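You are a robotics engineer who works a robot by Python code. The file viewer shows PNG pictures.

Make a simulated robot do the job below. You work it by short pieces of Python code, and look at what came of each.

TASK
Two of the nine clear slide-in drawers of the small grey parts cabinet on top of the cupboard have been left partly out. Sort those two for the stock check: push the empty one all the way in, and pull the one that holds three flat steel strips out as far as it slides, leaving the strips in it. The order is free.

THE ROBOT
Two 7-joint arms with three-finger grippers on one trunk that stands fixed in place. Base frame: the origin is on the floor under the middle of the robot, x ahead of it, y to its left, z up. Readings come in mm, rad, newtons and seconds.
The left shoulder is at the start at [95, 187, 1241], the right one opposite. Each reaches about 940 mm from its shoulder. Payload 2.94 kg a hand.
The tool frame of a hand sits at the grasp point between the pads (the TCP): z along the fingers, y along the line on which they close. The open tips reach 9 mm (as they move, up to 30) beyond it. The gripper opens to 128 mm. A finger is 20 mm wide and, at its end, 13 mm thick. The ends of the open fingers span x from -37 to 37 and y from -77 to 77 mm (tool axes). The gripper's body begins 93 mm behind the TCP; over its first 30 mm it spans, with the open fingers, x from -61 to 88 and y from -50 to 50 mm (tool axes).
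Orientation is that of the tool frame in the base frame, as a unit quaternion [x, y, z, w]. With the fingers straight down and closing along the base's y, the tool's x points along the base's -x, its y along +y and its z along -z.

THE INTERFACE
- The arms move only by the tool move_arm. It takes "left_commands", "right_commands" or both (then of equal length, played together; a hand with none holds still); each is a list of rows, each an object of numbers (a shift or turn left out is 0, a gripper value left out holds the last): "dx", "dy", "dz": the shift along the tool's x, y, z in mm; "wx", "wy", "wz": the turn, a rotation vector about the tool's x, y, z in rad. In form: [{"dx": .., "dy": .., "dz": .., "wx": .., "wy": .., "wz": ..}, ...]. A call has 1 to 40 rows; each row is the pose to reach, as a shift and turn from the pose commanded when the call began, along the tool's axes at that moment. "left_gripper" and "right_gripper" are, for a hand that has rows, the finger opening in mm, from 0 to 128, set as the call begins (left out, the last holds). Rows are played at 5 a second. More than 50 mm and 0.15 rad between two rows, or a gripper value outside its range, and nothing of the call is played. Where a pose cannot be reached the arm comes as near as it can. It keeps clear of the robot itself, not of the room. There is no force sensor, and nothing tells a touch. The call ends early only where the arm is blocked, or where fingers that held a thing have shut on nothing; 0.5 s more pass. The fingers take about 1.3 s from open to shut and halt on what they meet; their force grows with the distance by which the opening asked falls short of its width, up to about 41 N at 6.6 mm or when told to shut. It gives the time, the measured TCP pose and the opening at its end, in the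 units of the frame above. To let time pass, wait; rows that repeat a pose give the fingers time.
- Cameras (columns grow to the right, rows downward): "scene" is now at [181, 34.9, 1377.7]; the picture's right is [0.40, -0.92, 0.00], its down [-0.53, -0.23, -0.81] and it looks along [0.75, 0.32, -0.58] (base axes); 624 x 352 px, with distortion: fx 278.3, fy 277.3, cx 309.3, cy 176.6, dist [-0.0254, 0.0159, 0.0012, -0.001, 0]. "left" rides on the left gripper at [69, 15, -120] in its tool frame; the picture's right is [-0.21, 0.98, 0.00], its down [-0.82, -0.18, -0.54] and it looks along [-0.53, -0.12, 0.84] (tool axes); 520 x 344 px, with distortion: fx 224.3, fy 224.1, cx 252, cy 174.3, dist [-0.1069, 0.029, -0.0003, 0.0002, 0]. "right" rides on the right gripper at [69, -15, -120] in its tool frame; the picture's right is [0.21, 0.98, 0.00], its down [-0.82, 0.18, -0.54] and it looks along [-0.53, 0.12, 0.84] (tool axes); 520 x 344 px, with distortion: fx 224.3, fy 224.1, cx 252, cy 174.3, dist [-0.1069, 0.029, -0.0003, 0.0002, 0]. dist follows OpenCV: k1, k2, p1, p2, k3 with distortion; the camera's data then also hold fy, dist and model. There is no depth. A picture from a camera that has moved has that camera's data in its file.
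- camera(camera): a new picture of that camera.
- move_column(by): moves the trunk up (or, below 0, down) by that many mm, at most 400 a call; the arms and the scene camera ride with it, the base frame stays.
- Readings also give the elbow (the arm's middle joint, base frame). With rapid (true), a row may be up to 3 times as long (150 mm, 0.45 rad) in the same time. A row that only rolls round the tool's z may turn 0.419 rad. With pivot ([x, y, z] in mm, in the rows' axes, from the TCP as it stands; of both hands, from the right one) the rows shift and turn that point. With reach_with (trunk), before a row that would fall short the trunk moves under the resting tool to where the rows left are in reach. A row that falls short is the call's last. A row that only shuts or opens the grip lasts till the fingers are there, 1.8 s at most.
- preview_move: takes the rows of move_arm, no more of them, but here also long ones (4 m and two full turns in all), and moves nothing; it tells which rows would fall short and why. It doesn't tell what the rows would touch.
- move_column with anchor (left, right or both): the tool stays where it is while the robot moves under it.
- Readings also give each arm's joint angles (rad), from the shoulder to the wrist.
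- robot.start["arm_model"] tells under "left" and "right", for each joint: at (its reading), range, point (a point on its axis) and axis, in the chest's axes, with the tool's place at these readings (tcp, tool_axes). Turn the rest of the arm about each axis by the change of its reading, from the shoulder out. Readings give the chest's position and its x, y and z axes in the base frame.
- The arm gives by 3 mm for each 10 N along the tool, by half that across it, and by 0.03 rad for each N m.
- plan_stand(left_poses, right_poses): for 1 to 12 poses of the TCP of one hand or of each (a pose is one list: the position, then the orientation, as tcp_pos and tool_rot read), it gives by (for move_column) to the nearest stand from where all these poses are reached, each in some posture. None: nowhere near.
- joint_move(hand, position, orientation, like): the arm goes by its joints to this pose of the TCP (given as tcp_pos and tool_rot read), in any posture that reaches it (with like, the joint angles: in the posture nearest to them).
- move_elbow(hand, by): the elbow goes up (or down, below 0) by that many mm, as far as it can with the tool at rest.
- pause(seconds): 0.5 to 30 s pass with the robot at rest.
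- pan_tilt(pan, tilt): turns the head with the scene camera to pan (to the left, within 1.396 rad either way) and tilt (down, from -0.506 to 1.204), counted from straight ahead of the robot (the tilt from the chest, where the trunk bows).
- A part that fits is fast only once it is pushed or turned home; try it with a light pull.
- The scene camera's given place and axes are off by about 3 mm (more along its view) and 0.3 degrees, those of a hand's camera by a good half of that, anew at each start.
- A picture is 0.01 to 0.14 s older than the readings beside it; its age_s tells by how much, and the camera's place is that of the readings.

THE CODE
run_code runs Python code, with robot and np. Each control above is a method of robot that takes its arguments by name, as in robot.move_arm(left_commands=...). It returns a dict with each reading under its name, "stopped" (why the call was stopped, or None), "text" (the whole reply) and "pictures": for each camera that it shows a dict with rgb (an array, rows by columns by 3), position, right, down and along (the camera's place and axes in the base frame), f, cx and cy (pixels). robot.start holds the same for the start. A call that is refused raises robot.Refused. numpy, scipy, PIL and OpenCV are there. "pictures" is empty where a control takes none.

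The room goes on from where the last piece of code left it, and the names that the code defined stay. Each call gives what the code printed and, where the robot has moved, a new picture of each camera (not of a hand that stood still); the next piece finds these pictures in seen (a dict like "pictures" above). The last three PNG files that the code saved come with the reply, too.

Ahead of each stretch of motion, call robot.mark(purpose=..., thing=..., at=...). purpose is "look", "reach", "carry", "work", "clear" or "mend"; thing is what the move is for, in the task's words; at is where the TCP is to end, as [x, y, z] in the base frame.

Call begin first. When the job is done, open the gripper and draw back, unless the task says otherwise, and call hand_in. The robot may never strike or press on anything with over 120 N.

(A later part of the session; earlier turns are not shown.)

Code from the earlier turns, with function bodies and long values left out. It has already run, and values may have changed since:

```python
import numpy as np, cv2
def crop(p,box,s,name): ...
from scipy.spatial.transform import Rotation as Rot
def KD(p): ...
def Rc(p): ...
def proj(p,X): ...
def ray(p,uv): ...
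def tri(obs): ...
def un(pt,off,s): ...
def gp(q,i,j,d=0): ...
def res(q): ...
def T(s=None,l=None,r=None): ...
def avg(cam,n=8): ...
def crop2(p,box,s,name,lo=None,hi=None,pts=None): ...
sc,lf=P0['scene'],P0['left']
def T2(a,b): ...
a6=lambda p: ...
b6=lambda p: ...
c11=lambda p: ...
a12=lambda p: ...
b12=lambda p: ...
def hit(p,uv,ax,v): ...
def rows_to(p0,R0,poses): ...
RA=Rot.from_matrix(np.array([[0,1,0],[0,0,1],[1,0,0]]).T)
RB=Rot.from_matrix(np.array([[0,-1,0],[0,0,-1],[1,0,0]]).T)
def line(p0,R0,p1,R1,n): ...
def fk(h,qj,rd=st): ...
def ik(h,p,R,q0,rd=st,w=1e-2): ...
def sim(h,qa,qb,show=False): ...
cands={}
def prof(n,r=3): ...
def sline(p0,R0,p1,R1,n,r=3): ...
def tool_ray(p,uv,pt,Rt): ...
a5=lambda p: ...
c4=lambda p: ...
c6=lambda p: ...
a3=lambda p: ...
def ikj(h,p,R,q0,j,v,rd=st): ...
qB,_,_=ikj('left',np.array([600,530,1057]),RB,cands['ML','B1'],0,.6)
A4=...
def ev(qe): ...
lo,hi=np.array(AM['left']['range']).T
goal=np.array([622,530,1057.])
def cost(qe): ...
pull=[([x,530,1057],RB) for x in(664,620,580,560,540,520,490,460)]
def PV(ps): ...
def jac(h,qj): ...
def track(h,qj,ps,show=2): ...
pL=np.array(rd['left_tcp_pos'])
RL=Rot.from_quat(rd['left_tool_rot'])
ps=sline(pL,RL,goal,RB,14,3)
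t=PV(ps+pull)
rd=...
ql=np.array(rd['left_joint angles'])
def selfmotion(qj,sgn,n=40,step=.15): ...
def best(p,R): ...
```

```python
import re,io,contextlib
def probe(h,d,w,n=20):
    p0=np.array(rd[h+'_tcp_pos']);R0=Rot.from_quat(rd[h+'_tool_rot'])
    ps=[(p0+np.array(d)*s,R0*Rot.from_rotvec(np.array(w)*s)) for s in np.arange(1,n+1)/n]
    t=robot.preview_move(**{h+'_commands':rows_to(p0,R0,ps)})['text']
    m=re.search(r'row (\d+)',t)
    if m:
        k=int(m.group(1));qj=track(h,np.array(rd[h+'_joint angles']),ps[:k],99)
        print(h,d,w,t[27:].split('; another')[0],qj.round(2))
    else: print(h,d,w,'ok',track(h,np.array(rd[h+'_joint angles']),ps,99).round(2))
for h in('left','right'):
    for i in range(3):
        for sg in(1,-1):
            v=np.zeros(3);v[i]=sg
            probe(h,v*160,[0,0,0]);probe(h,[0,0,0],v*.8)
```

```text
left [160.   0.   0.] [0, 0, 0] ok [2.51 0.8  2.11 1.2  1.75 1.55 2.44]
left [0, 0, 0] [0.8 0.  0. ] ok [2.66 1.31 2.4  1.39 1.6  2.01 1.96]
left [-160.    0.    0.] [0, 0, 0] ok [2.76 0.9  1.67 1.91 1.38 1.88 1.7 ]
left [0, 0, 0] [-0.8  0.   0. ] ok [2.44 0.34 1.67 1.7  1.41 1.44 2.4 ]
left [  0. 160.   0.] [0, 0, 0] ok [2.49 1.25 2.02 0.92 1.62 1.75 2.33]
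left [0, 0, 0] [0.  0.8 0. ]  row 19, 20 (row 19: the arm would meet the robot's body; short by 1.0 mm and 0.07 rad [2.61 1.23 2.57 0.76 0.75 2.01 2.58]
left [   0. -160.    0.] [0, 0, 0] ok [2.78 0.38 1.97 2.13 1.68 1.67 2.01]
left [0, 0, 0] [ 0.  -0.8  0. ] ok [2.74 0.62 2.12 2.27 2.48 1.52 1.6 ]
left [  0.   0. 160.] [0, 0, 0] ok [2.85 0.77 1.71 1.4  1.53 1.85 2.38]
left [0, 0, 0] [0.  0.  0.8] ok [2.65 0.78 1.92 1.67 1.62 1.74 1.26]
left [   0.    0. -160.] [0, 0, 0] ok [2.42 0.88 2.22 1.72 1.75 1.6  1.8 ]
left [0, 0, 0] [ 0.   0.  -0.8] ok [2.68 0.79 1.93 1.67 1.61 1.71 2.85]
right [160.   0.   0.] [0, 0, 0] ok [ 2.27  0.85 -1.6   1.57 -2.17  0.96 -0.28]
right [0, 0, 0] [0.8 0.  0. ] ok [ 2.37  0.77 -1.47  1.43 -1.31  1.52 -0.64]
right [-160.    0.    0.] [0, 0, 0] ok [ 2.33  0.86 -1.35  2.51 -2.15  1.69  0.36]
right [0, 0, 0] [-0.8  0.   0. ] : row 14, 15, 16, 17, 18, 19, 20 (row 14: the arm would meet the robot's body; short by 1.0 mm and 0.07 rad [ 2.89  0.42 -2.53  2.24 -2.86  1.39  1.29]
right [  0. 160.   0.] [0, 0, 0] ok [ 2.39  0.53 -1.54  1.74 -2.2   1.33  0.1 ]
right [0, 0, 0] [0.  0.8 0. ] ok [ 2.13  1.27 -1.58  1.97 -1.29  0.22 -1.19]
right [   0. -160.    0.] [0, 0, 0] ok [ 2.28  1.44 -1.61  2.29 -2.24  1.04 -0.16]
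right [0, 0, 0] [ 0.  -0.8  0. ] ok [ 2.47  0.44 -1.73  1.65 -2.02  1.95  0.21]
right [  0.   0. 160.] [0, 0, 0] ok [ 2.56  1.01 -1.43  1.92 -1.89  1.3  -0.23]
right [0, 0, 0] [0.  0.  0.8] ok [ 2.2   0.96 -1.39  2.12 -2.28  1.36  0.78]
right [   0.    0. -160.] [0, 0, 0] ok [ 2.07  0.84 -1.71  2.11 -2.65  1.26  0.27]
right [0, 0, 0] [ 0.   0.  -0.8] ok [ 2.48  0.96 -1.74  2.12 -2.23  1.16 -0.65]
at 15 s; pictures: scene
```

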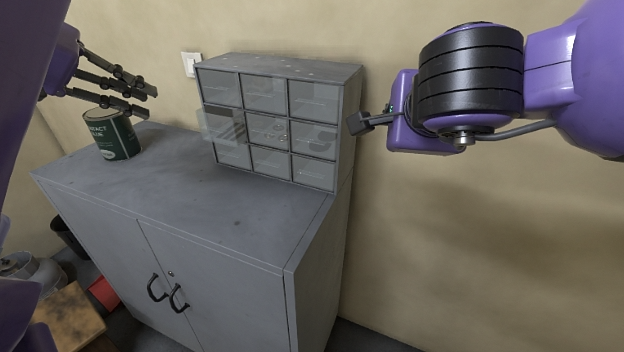

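```python
robot.mark(purpose='reach',thing='the drawer with three flat steel strips',at=goal.tolist())
rd=robot.move_column(by=-140);print(rd['text'])
pL=np.array(rd['left_tcp_pos']);RL=Rot.from_quat(rd['left_tool_rot'])
ps=sline(pL,RL,goal,RB,12,3)
t=PV(ps+pull);print(t)
track('left',np.array(rd['left_joint angles']),ps+pull[:5],1)
```

```text
time: 16.9
left_tcp_pos: [523.2, 535.7, 1064.8]
left_tool_rot: [-0.298, 0.856, -0.299, 0.299]
left_grip_width: 23.4
left_joint angles: [2.738, 0.785, 1.796, 1.724, 1.669, 1.862, 1.998]
left_elbow: [412.9, 290.5, 1294.8]
right_tcp_pos: [623.1, 60.8, 1032.5]
right_tool_rot: [0.544, 0.7, 0.365, 0.285]
right_grip_width: 23.7
right_joint angles: [2.058, 0.904, -1.056, 2.187, -2.381, 1.623, -0.182]
right_elbow: [465.4, -317.8, 1104.1]
trunk travel left (down, up): [-288.0, 259.0]
chest position: [75.9, -0.6, 1087.6]
chest axes: [[0.8185, 0.0, -0.5745], [0.0, 1.0, 0.0], [0.5745, 0.0, 0.8185]]
head pan, tilt: [0.408, 0.62]
every row is in reach
1 [ 526.  536. 1065.] [2.74 0.79 1.81 1.73 1.69 1.86 2.01] [ 412.  293. 1298.] 0.0
2 [ 533.  535. 1064.] [2.76 0.8  1.83 1.75 1.73 1.85 2.04] [ 410.  295. 1301.] 0.0
3 [ 543.  535. 1063.] [2.77 0.81 1.87 1.78 1.79 1.83 2.07] [ 406.  298. 1304.] 0.0
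4 [ 553.  534. 1062.] [2.79 0.82 1.92 1.81 1.85 1.81 2.1 ] [ 403.  300. 1307.] 0.0
5 [ 563.  533. 1062.] [2.81 0.83 1.96 1.84 1.92 1.78 2.13] [ 400.  302. 1311.] 0.0
6 [ 573.  533. 1061.] [2.82 0.84 2.01 1.87 1.99 1.76 2.15] [ 396.  305. 1313.] 0.0
7 [ 582.  532. 1060.] [2.84 0.85 2.06 1.89 2.07 1.73 2.16] [ 393.  307. 1316.] 0.0
8 [ 592.  532. 1059.] [2.86 0.86 2.12 1.92 2.14 1.7  2.17] [ 390.  310. 1318.] 0.0
9 [ 602.  531. 1059.] [2.87 0.87 2.18 1.94 2.22 1.68 2.18] [ 387.  313. 1320.] 0.0
10 [ 612.  531. 1058.] [2.88 0.89 2.24 1.96 2.31 1.65 2.18] [ 384.  317. 1322.] 0.0
11 [ 619.  530. 1057.] [2.89 0.9  2.28 1.98 2.37 1.64 2.18] [ 382.  320. 1322.] 0.0
12 [ 622.  530. 1057.] [2.89 0.91 2.31 1.98 2.4  1.63 2.18] [ 382.  321. 1322.] 0.0
13 [ 664.  530. 1057.] [2.86 0.89 2.38 1.88 2.45 1.54 2.21] [ 391.  315. 1315.] 0.0
14 [ 620.  530. 1057.] [2.9  0.91 2.3  1.98 2.4  1.64 2.17] [ 381.  322. 1322.] 0.0
15 [ 580.  530. 1057.] [2.92 0.93 2.23 2.07 2.34 1.73 2.14] [ 373.  329. 1327.] 0.0
16 [ 560.  530. 1057.] [2.92 0.94 2.19 2.1  2.31 1.78 2.13] [ 370.  334. 1328.] 0.0
17 [ 540.  530. 1057.] [2.93 0.95 2.15 2.13 2.28 1.82 2.11] [ 366.  339. 1328.] 0.0
at 17 s; pictures: scene, right, left
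```

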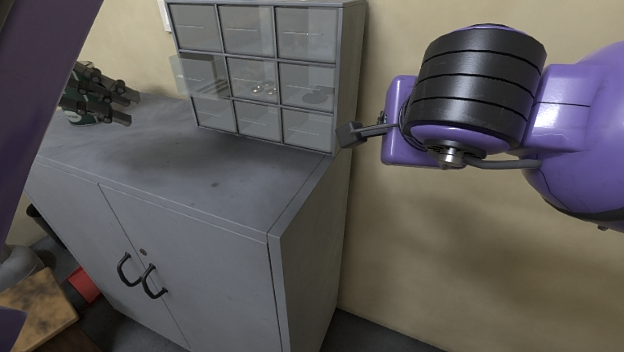

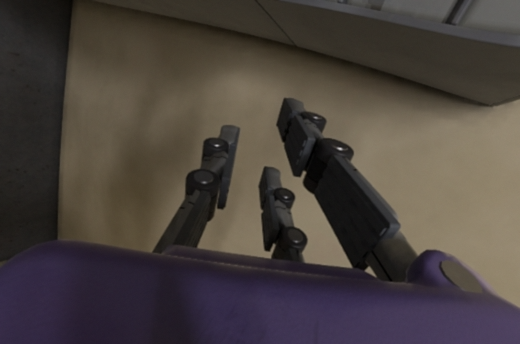

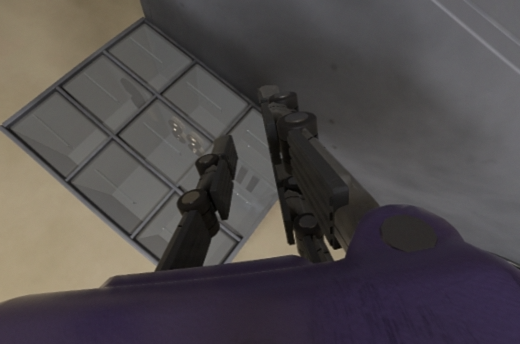

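```python
robot.mark(purpose='reach',thing='the drawer with three flat steel strips',at=goal.tolist())
rd=robot.move_arm(left_commands=rows_to(pL,RL,sline(pL,RL,goal,RB,14,3)));print(rd['text'])
A6={k:avg(k,6) for k in('scene','left')}
crop2(A6['left'],(100,0,420,240),4,'a.png',pts=[[x,y,1057] for x in(681,696) for y in(493,567)])
crop2(A6['scene'],(100,0,300,150),6,'b.png')
```

```text
time: 19.9
left_tcp_pos: [610.6, 530.5, 1058.3]
left_tool_rot: [-0.486, 0.542, -0.485, 0.485]
left_grip_width: 23.4
left_joint angles: [2.824, 0.841, 2.215, 1.972, 2.36, 1.709, 2.239]
left_elbow: [398.3, 301.9, 1309.1]
right_tcp_pos: [623.2, 60.6, 1032.1]
right_tool_rot: [0.544, 0.7, 0.365, 0.285]
right_grip_width: 23.7
right_joint angles: [2.059, 0.904, -1.056, 2.187, -2.379, 1.623, -0.182]
right_elbow: [465.4, -317.8, 1104.1]
left joints allow a turn about the tool's z of: [0.0, -0.873]
trunk travel left (down, up): [-288.0, 259.0]
chest position: [74.7, -0.6, 1087.1]
chest axes: [[0.8181, 0.0, -0.5751], [0.0, 1.0, 0.0001], [0.5751, -0.0001, 0.8181]]
head pan, tilt: [0.408, 0.62]
stopped in row 14 (left hand): the arm was blocked (arm near the robot's body); the commanded pose is now the measured one
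at 20 s; pictures: scene, left, a.png, b.png
```

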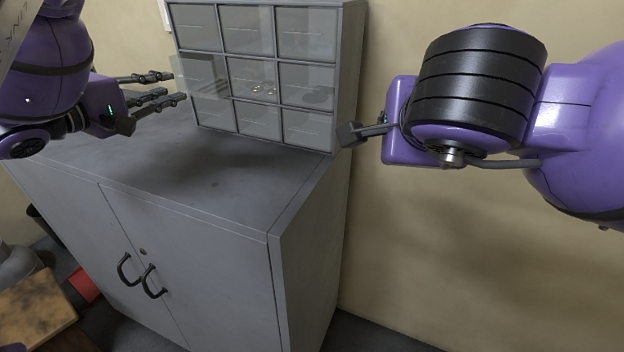

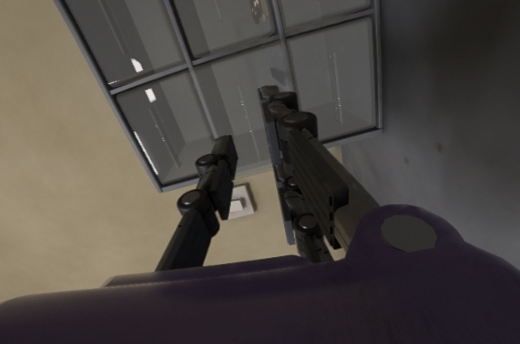

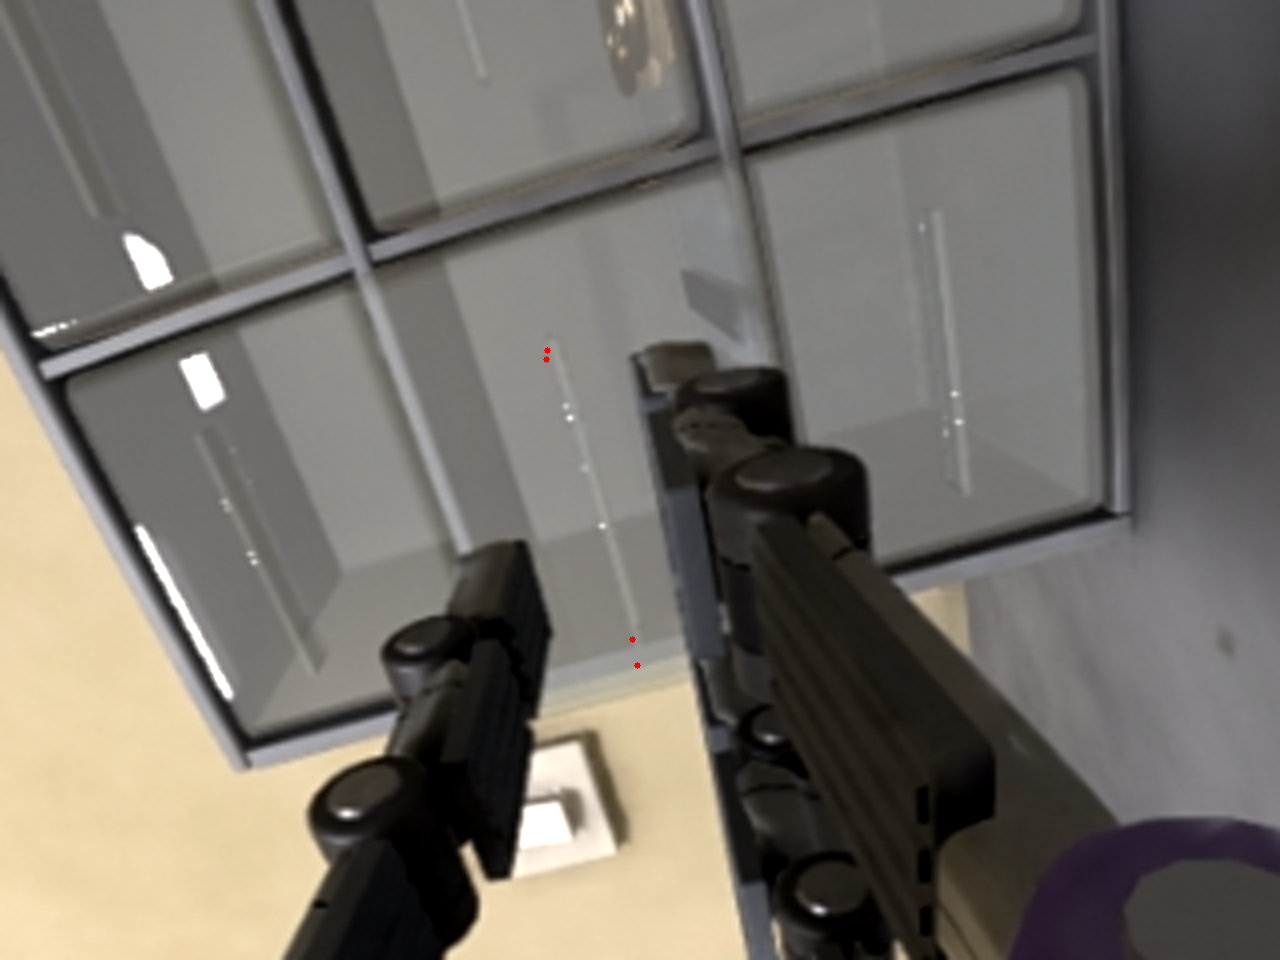

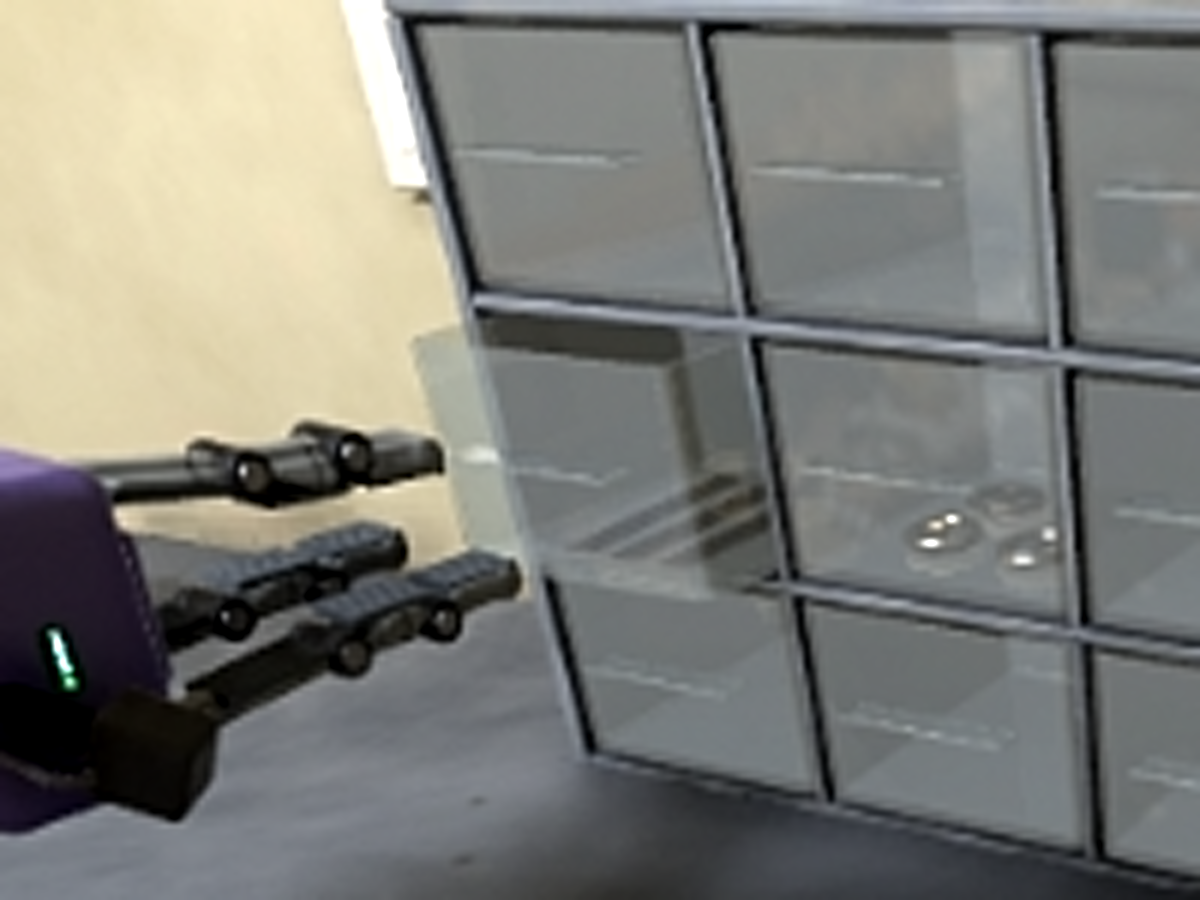

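```python
l6,s6=A6['left'],A6['scene'];l4=lambda p:un(p,(100,0),4);s6u=lambda p:un(p,(100,0),6)
print('front right',tri([(l6,l4((556,350))),(s6,s6u((603,478))),(lf,c11((232,308)))]))
print('front left',tri([(l6,l4((645,660))),(s6,s6u((462,455))),(lf,c11((553,253)))]))
print('back right',tri([(l6,l4((552,338))),(s6,s6u((628,468))),(lf,c11((240,355)))]))
for u in((567,405),(585,468),(602,525),(630,615)): print(hit(l6,l4(u),0,681).round(1))
for u in((936,210),(966,495),(198,435),(318,672)): print(hit(l6,l4(u),0,722).round(1))
# top view: same handle row, shut middle drawer against this one
l5=A4['left'];b5=lambda p:un(p,(110,160),5)
for u in((730,178),(876,156),(733,200),(880,178),(497,280),(634,260)): print(hit(l5,b5(u),2,1056).round(1))
crop2(l6,(200,60,290,190),8,'a.png',lo=60,hi=125)
pL=np.array(rd['left_tcp_pos']);RL=Rot.from_quat(rd['left_tool_rot'])
for pt,x in(((632,355),37),((527,541),10),((551,630),-10)):
    o,d=tool_ray(l6,l4(pt),pL,RL);print(x,(o+d*(x-o[0])/d[0]).round(1))
```

```text
front right (array([ 682.10069021,  493.39931207, 1056.48315009]), [array([-1.8,  2.4]), array([-0.3,  2. ]), array([-0.5,  1.3])])
front left (array([ 684.06248761,  566.01655882, 1056.25204848]), [array([-1.8, -1.2]), array([-1.5,  2. ]), array([0. , 1.7])])
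back right (array([ 694.73842627,  492.4356088 , 1057.08871388]), [array([-1.6,  2.5]), array([-0.2,  1.9]), array([-0.6,  1.2])])
[ 681.   503.2 1055.5]
[ 681.   517.3 1055.6]
[ 681.   530.7 1055.5]
[ 681.   553.8 1055.2]
[722.  489.3 958.4]
[722.  563.1 958.5]
[ 722.   489.9 1151.5]
[ 722.   562.8 1149.6]
[ 676.9  493.1 1056. ]
[ 679.1  563.8 1056. ]
[ 690.6  491.7 1056. ]
[ 692.8  563.9 1056. ]
[ 716.8  361.1 1056. ]
[ 718.3  434.3 1056. ]
37 [37.  13.3 40. ]
10 [ 10.  -11.9  33.7]
-10 [-10.  -12.5  35.9]
at 20 s; pictures: a.png
```

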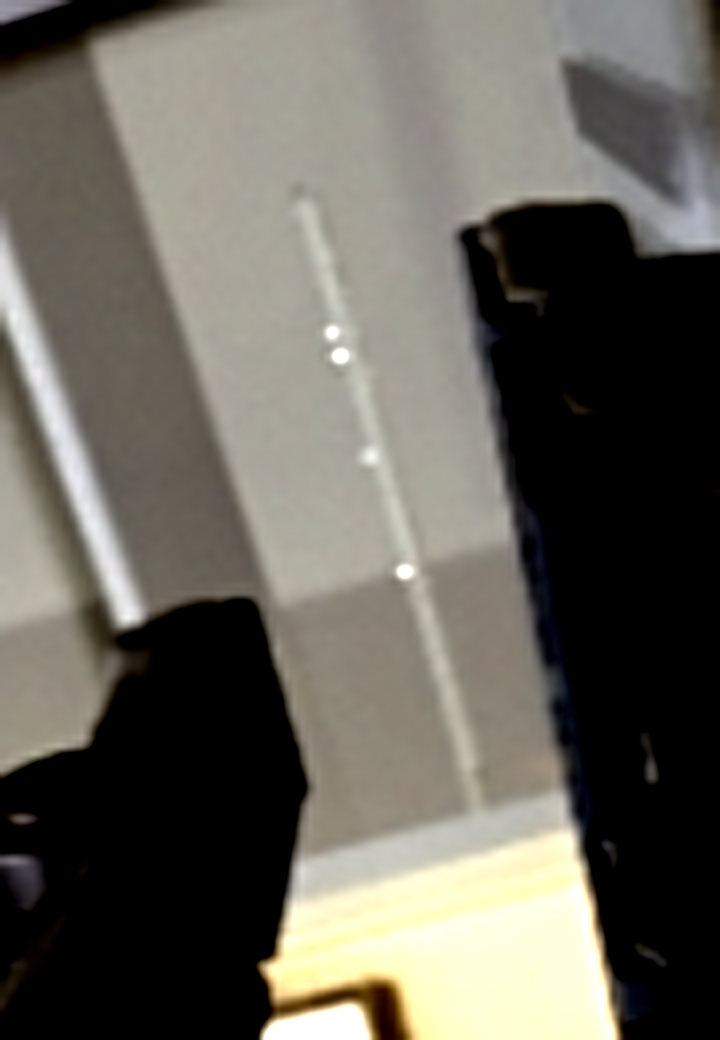

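```python
G=np.array([666,528,1055.5]);pa=np.array([638,528,1055.5]);w=(RL.inv()*RB).as_rotvec()
ps=[(pL+(pa-pL)*s,RL*Rot.from_rotvec(w*s)) for s in(.15,.42,.72,1)]+[([x,528,1055.5],RB) for x in(646,653,659,663.5,666)]
t=PV(ps);print(t)
robot.mark(purpose='reach',thing='the drawer with three flat steel strips',at=G.tolist())
rd=robot.move_arm(left_commands=rows_to(pL,RL,ps));print(rd['left_tcp_pos'],rd['left_tool_rot'],rd['stopped'])
if not rd['stopped'] and np.linalg.norm(rd['left_tcp_pos']-G)<3:
    rd=robot.move_arm(left_commands=[{'dx':0.}],left_gripper=0);print(rd['text']);cL=G.copy()
A7={k:avg(k,6) for k in('scene','left')}
crop2(A7['left'],(100,0,420,240),4,'a.png')
crop2(A7['scene'],(100,0,300,150),6,'b.png')
```

```text
every row is in reach
[668.8, 527.7, 1054.5] [-0.501, 0.501, -0.5, 0.498] None
time: 23.0
left_tcp_pos: [666.9, 526.6, 1054.9]
left_tool_rot: [0.499, -0.5, 0.501, -0.499]
left_grip_width: 2.8
left_joint angles: [2.812, 0.838, 2.36, 1.881, 2.496, 1.574, 2.26]
left_elbow: [404.4, 299.3, 1302.3]
right_tcp_pos: [623.2, 59.7, 1031.3]
right_tool_rot: [0.544, 0.7, 0.365, 0.285]
right_grip_width: 23.7
right_joint angles: [2.058, 0.904, -1.056, 2.187, -2.381, 1.623, -0.182]
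right_elbow: [465.4, -317.8, 1104.1]
left joints allow a turn about the tool's z of: [0.0, -0.873]
trunk travel left (down, up): [-288.0, 259.0]
chest position: [74.8, -0.6, 1087.1]
chest axes: [[0.818, 0.0001, -0.5752], [0.0, 1.0, 0.0001], [0.5752, -0.0001, 0.818]]
head pan, tilt: [0.408, 0.62]
at 23 s; pictures: scene, left, a.png, b.png
```

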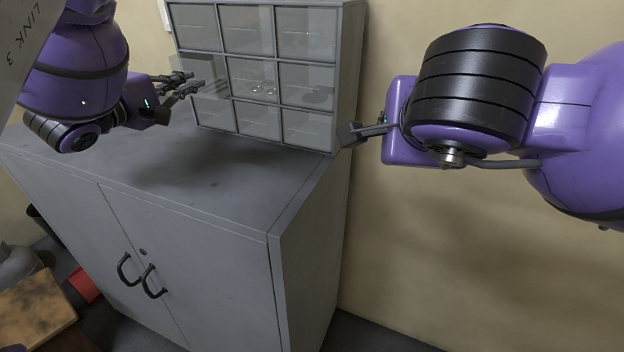

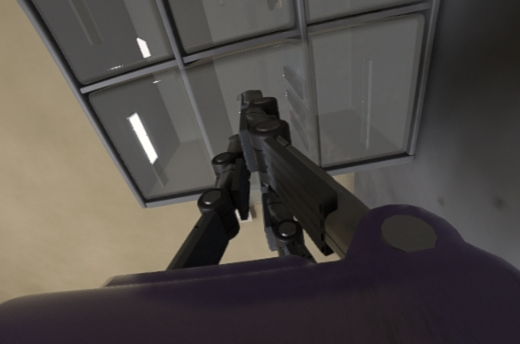

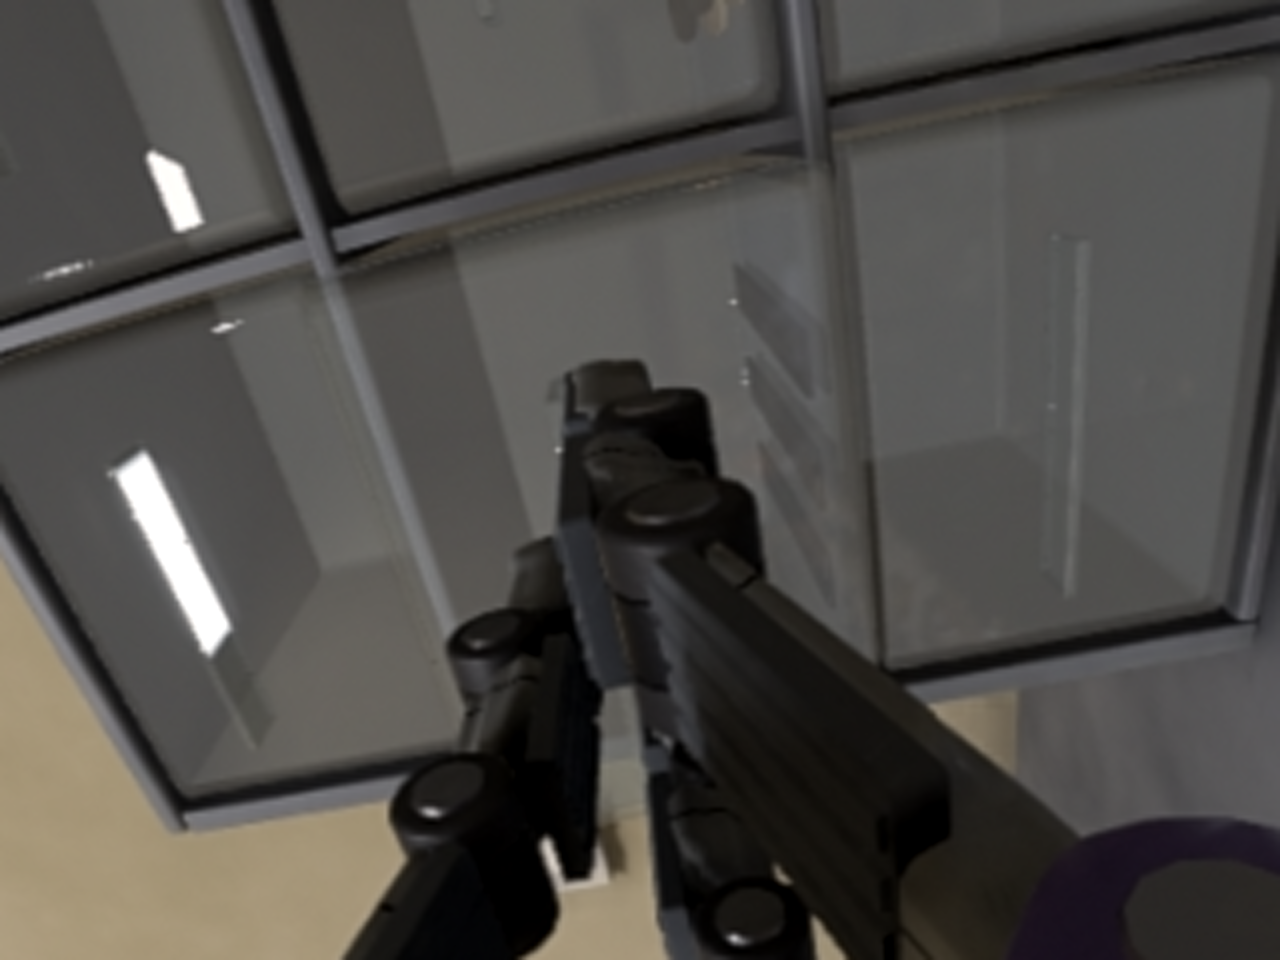

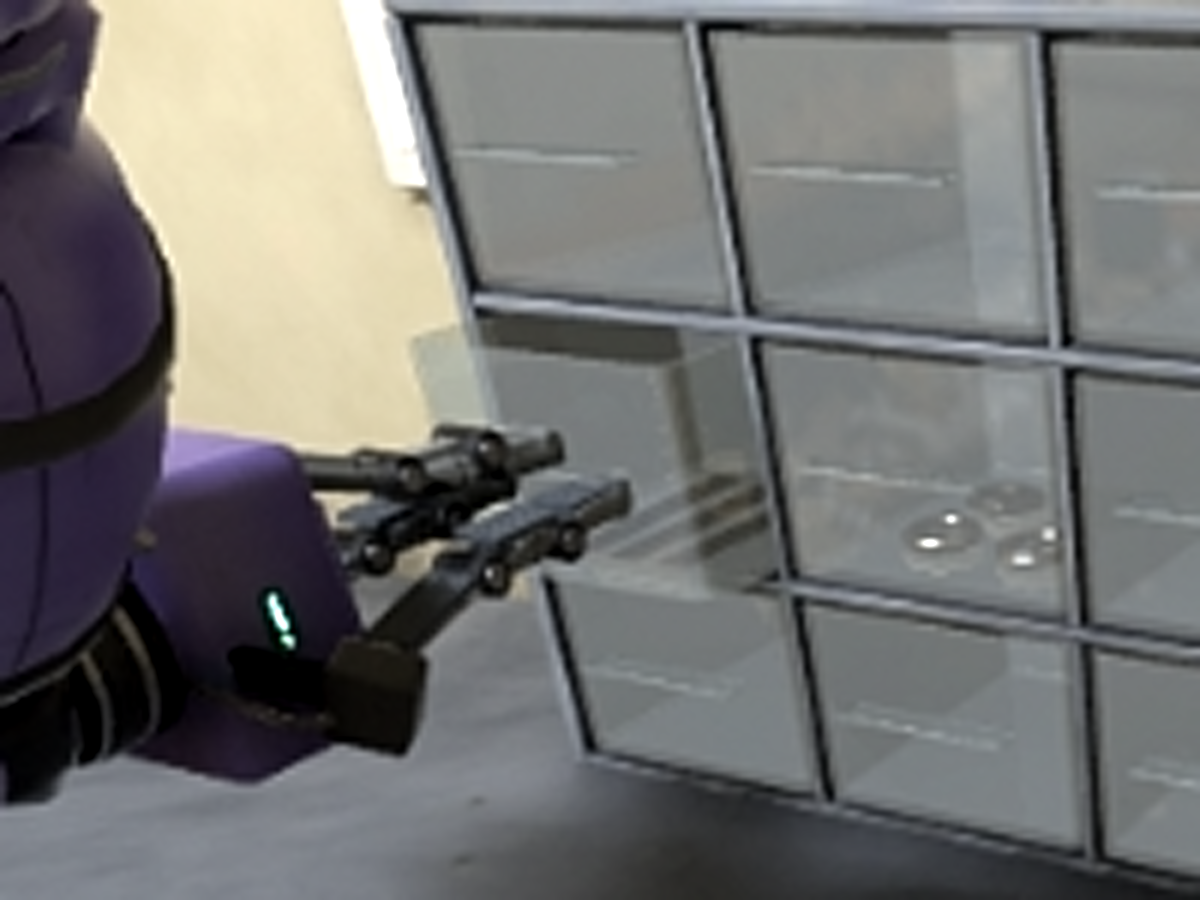

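```python
robot.mark(purpose='work',thing='the drawer with three flat steel strips',at=[621,528,1055.5])
rd=robot.move_arm(left_commands=[{'dz':-45.*s} for s in prof(9,3)]);print(rd['text'])
cL=np.array(rd['left_tcp_pos']) if rd['stopped'] else cL-[45,0,0]
A8={k:avg(k,6) for k in('scene','left')}
crop2(A8['left'],(100,0,420,240),4,'a.png')
crop2(A8['scene'],(100,0,300,150),6,'b.png')
```

```text
time: 25.3
left_tcp_pos: [623.8, 527.9, 1055.6]
left_tool_rot: [0.499, -0.5, 0.501, -0.499]
left_grip_width: 2.8
left_joint angles: [2.805, 0.833, 2.283, 1.984, 2.475, 1.705, 2.258]
left_elbow: [404.4, 299.3, 1302.3]
right_tcp_pos: [623.3, 59.8, 1031.2]
right_tool_rot: [0.544, 0.7, 0.365, 0.285]
right_grip_width: 23.7
right_joint angles: [2.056, 0.904, -1.056, 2.187, -2.382, 1.621, -0.18]
right_elbow: [465.4, -317.8, 1104.1]
left joints allow a turn about the tool's z of: [0.0, -0.873]
trunk travel left (down, up): [-288.0, 259.0]
chest position: [75.5, -0.2, 1086.4]
chest axes: [[0.8184, 0.0001, -0.5747], [0.0, 1.0, 0.0001], [0.5747, -0.0001, 0.8184]]
head pan, tilt: [0.408, 0.62]
at 25 s; pictures: scene, left, a.png, b.png
```

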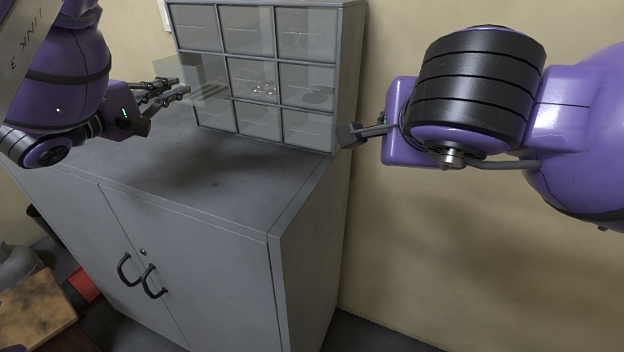

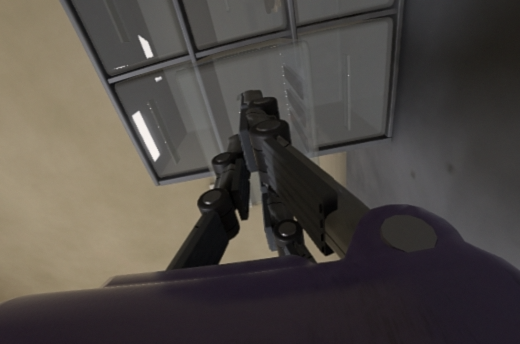

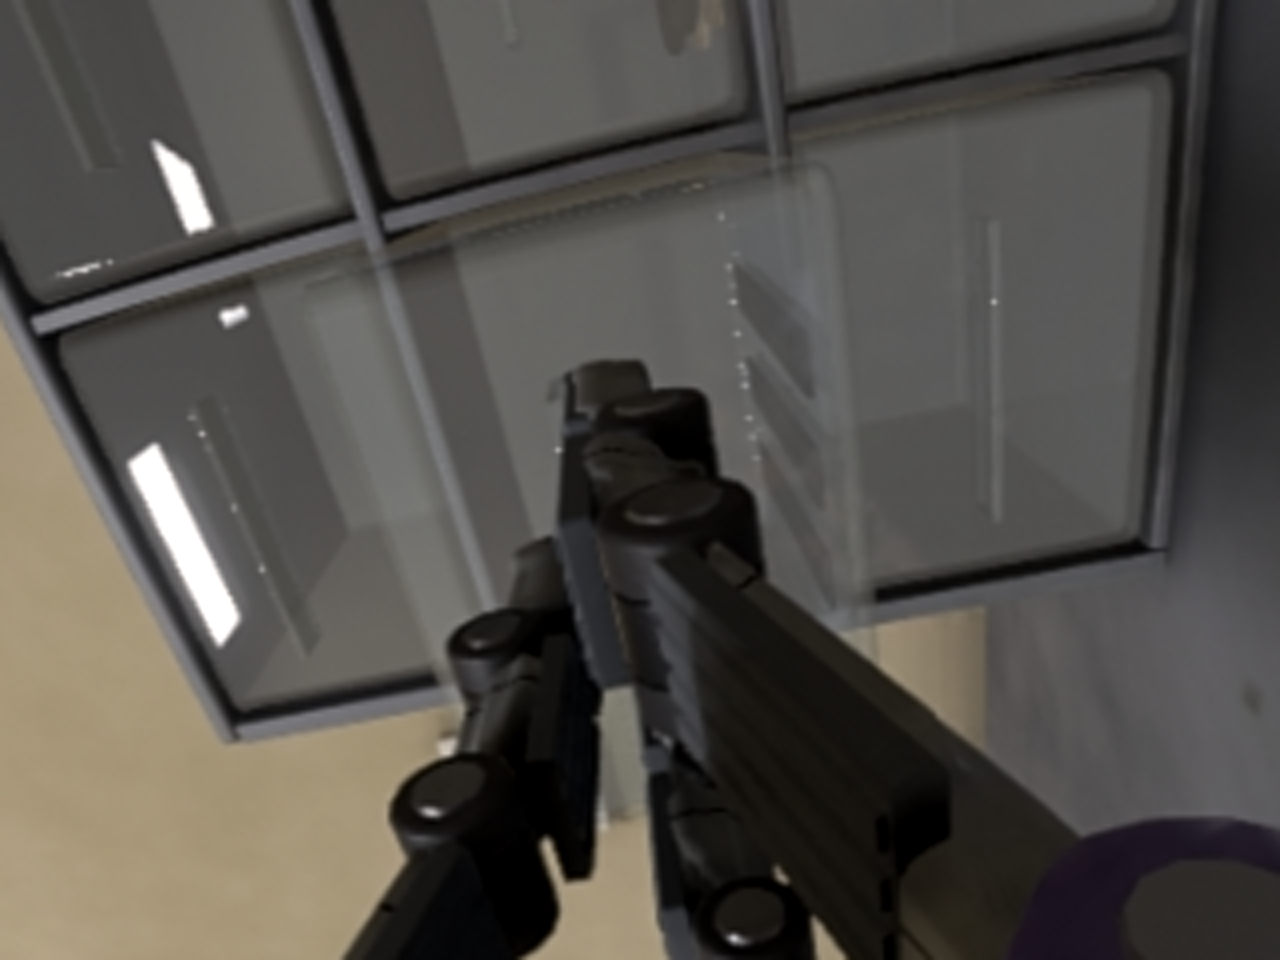

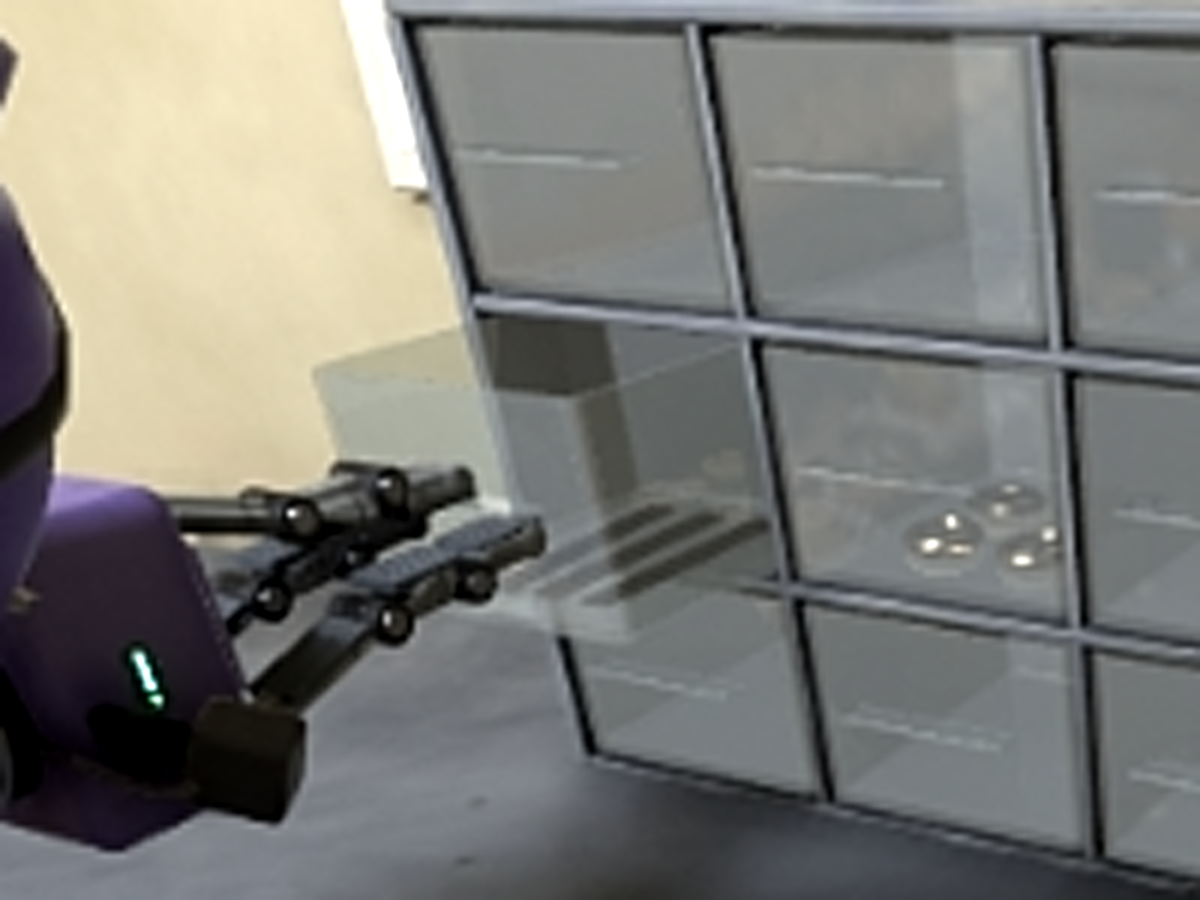

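```python
def gray(p): return cv2.cvtColor(np.asarray(p['rgb'],np.float32),cv2.COLOR_RGB2GRAY)
ref=A8['scene']
def cabshift(p):
    out=[]
    for X in([737,463,1197],[737,463,906],[737,334,1100]):
        a=proj(ref,X)[0];b=proj(p,X)[0]
        A=cv2.getRectSubPix(gray(ref),(15,7),tuple(map(float,a)));B=cv2.getRectSubPix(gray(p),(25,13),tuple(map(float,b)))
        m=cv2.matchTemplate(cv2.resize(B,None,fx=4,fy=4,interpolation=cv2.INTER_CUBIC),cv2.resize(A,None,fx=4,fy=4,interpolation=cv2.INTER_CUBIC),cv2.TM_CCOEFF_NORMED)
        out.append((np.array(cv2.minMaxLoc(m)[3])-[20,12])/4)
    return np.array(out)
robot.mark(purpose='work',thing='the drawer with three flat steel strips',at=[581,528,1055.5])
for k in range(5):
    rd=robot.move_arm(left_commands=[{'dz':-4.},{'dz':-8.}]);cL=cL-[8,0,0]
    p=rd['pictures'].get('scene') or robot.camera(camera='scene')['pictures']['scene']
    sh=cabshift(p);lag=rd['left_tcp_pos'][0]-cL[0]
    print(cL[0],rd['left_tcp_pos'],round(lag,1),rd['left_grip_width'],rd['stopped'],sh.tolist())
    if rd['stopped']: print(rd['text']);cL=np.array(rd['left_tcp_pos']);break
    if lag>5 or np.median(np.linalg.norm(sh,axis=1))>.8: break
A9={k:avg(k,6) for k in('scene','left')}
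crop2(A9['left'],(100,0,420,240),4,'a.png')
crop2(A9['scene'],(100,0,300,150),6,'b.png')
```

```text
613.0 [615.4, 527.2, 1056.2] 2.4 2.8 None [[0.0, 0.0], [0.0, 0.0], [0.0, 0.0]]
605.0 [606.9, 527.0, 1055.7] 1.9 2.8 None [[0.0, 0.0], [0.0, 0.0], [0.0, 0.0]]
597.0 [599.3, 528.4, 1055.7] 2.3 2.8 None [[0.0, 0.0], [0.0, 0.0], [0.0, 0.0]]
589.0 [590.3, 527.0, 1055.8] 1.3 2.8 None [[0.0, 0.0], [0.0, 0.0], [0.0, 0.0]]
581.0 [583.6, 526.9, 1055.7] 2.6 2.8 None [[0.0, 0.0], [0.0, 0.0], [0.0, 0.0]]
at 29 s; pictures: scene, left, a.png, b.png
```

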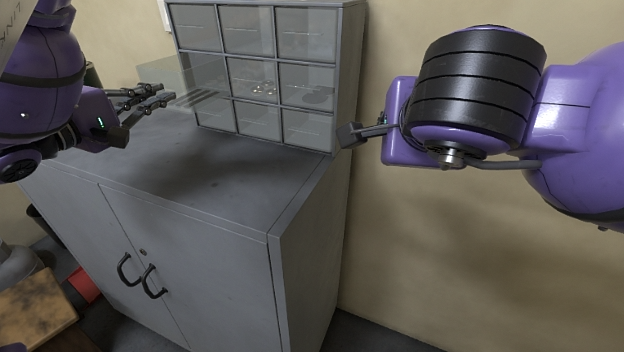

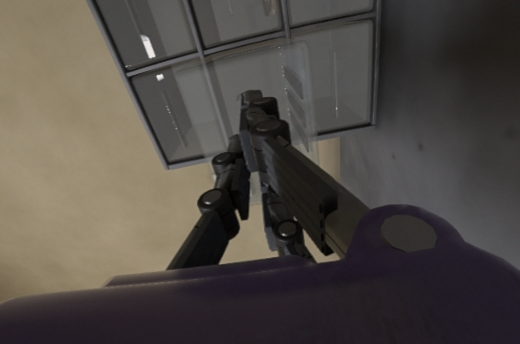

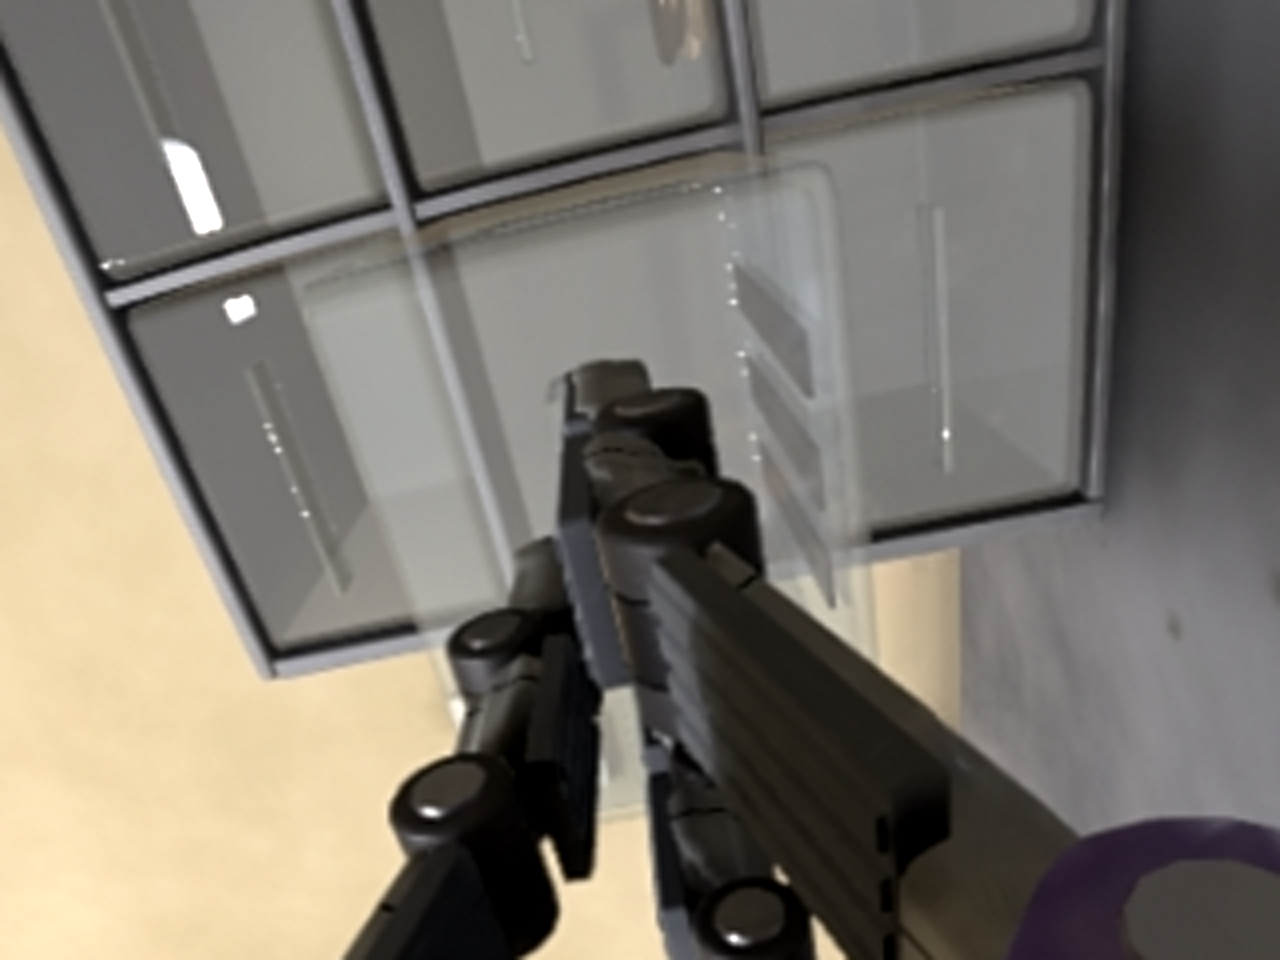

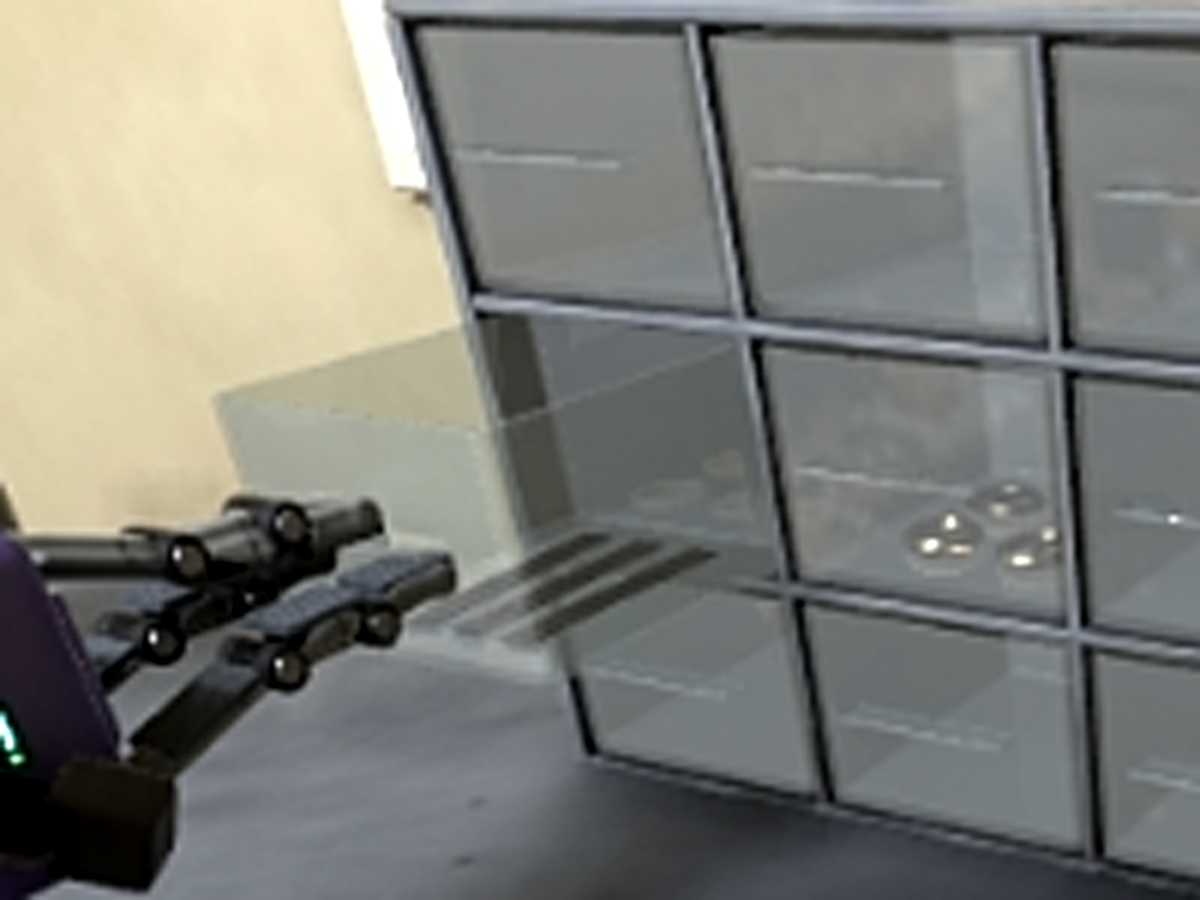

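```python
s9=A9['scene']
print('back left',hit(s9,s6u((575,515)),1,586).round(1),hit(s9,s6u((530,325)),1,586).round(1))
print('front left',hit(s9,s6u((215,400)),1,587).round(1),'frame',hit(s9,s6u((476,315)),1,591).round(1))
print('before: back left',hit(A8['scene'],s6u((640,490)),1,586).round(1),'front',hit(A8['scene'],s6u((313,370)),1,587).round(1))
crop2(s9,(165,40,245,115),13,'b.png',lo=45,hi=120)
```

```text
back left [ 757.8  586.  1015.4] [ 757.5  586.  1091.9]
front left [ 613.9  587.  1095.3] frame [ 736.3  591.  1099.2]
before: back left [ 798.5  586.  1014.8] front [ 654.1  587.  1096.3]
at 29 s; pictures: b.png
```

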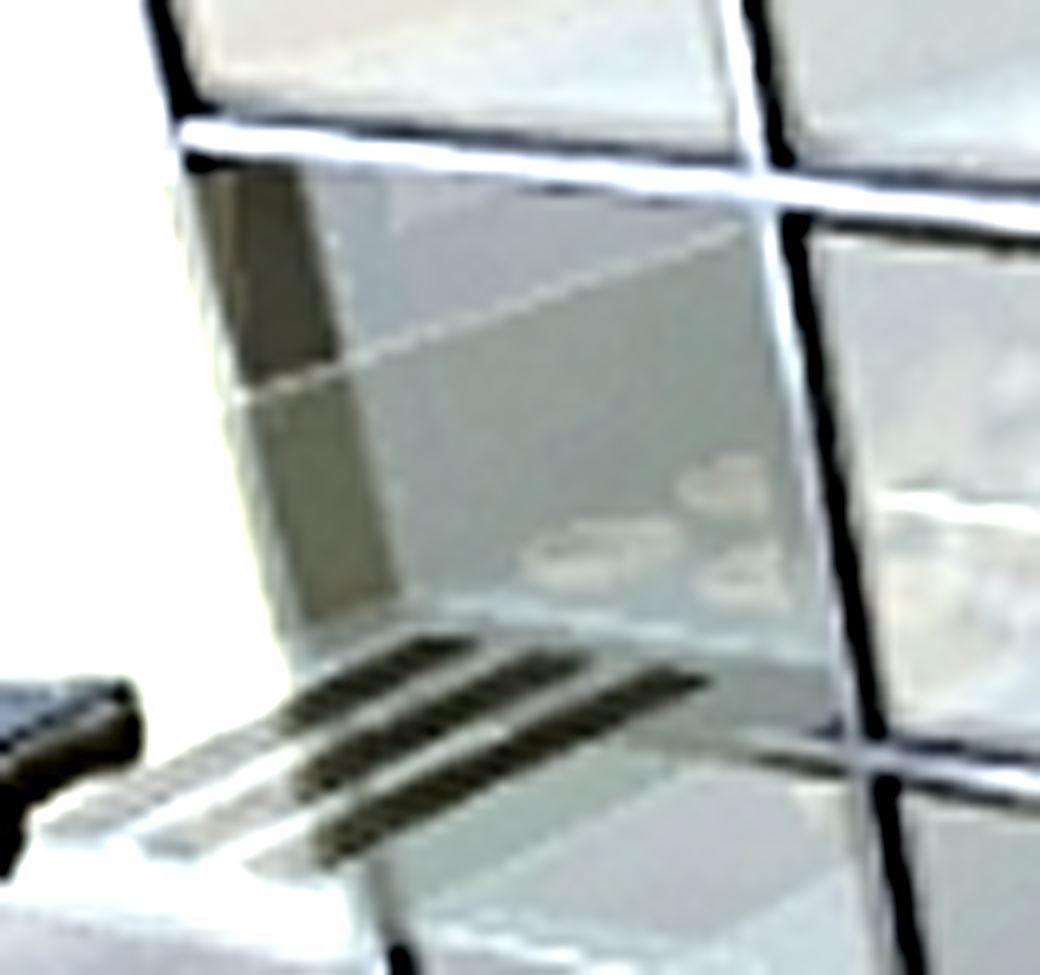

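```python
robot.mark(purpose='work',thing='the drawer with three flat steel strips',at=[575,528,1055.5])
for k in range(3):
    rd=robot.move_arm(left_commands=[{'dz':-4.}]);cL=cL-[4,0,0]
    p=rd['pictures'].get('scene') or robot.camera(camera='scene')['pictures']['scene']
    sh=cabshift(p);lag=rd['left_tcp_pos'][0]-cL[0]
    print(cL[0],rd['left_tcp_pos'],round(lag,1),rd['left_grip_width'],rd['stopped'],sh.tolist())
    if rd['stopped']: print(rd['text']);cL=np.array(rd['left_tcp_pos']);break
    if lag>4.5 or np.median(np.linalg.norm(sh,axis=1))>.7: break
A10={k:avg(k,6) for k in('scene','left')}
crop2(A10['left'],(100,0,420,240),4,'a.png')
crop2(A10['scene'],(100,0,300,150),6,'b.png')
```

```text
577.0 [583.6, 526.9, 1055.7] 6.6 3.0 None [[0.0, 0.0], [0.0, 0.0], [0.0, 0.0]]
at 30 s; pictures: scene, a.png, b.png
```

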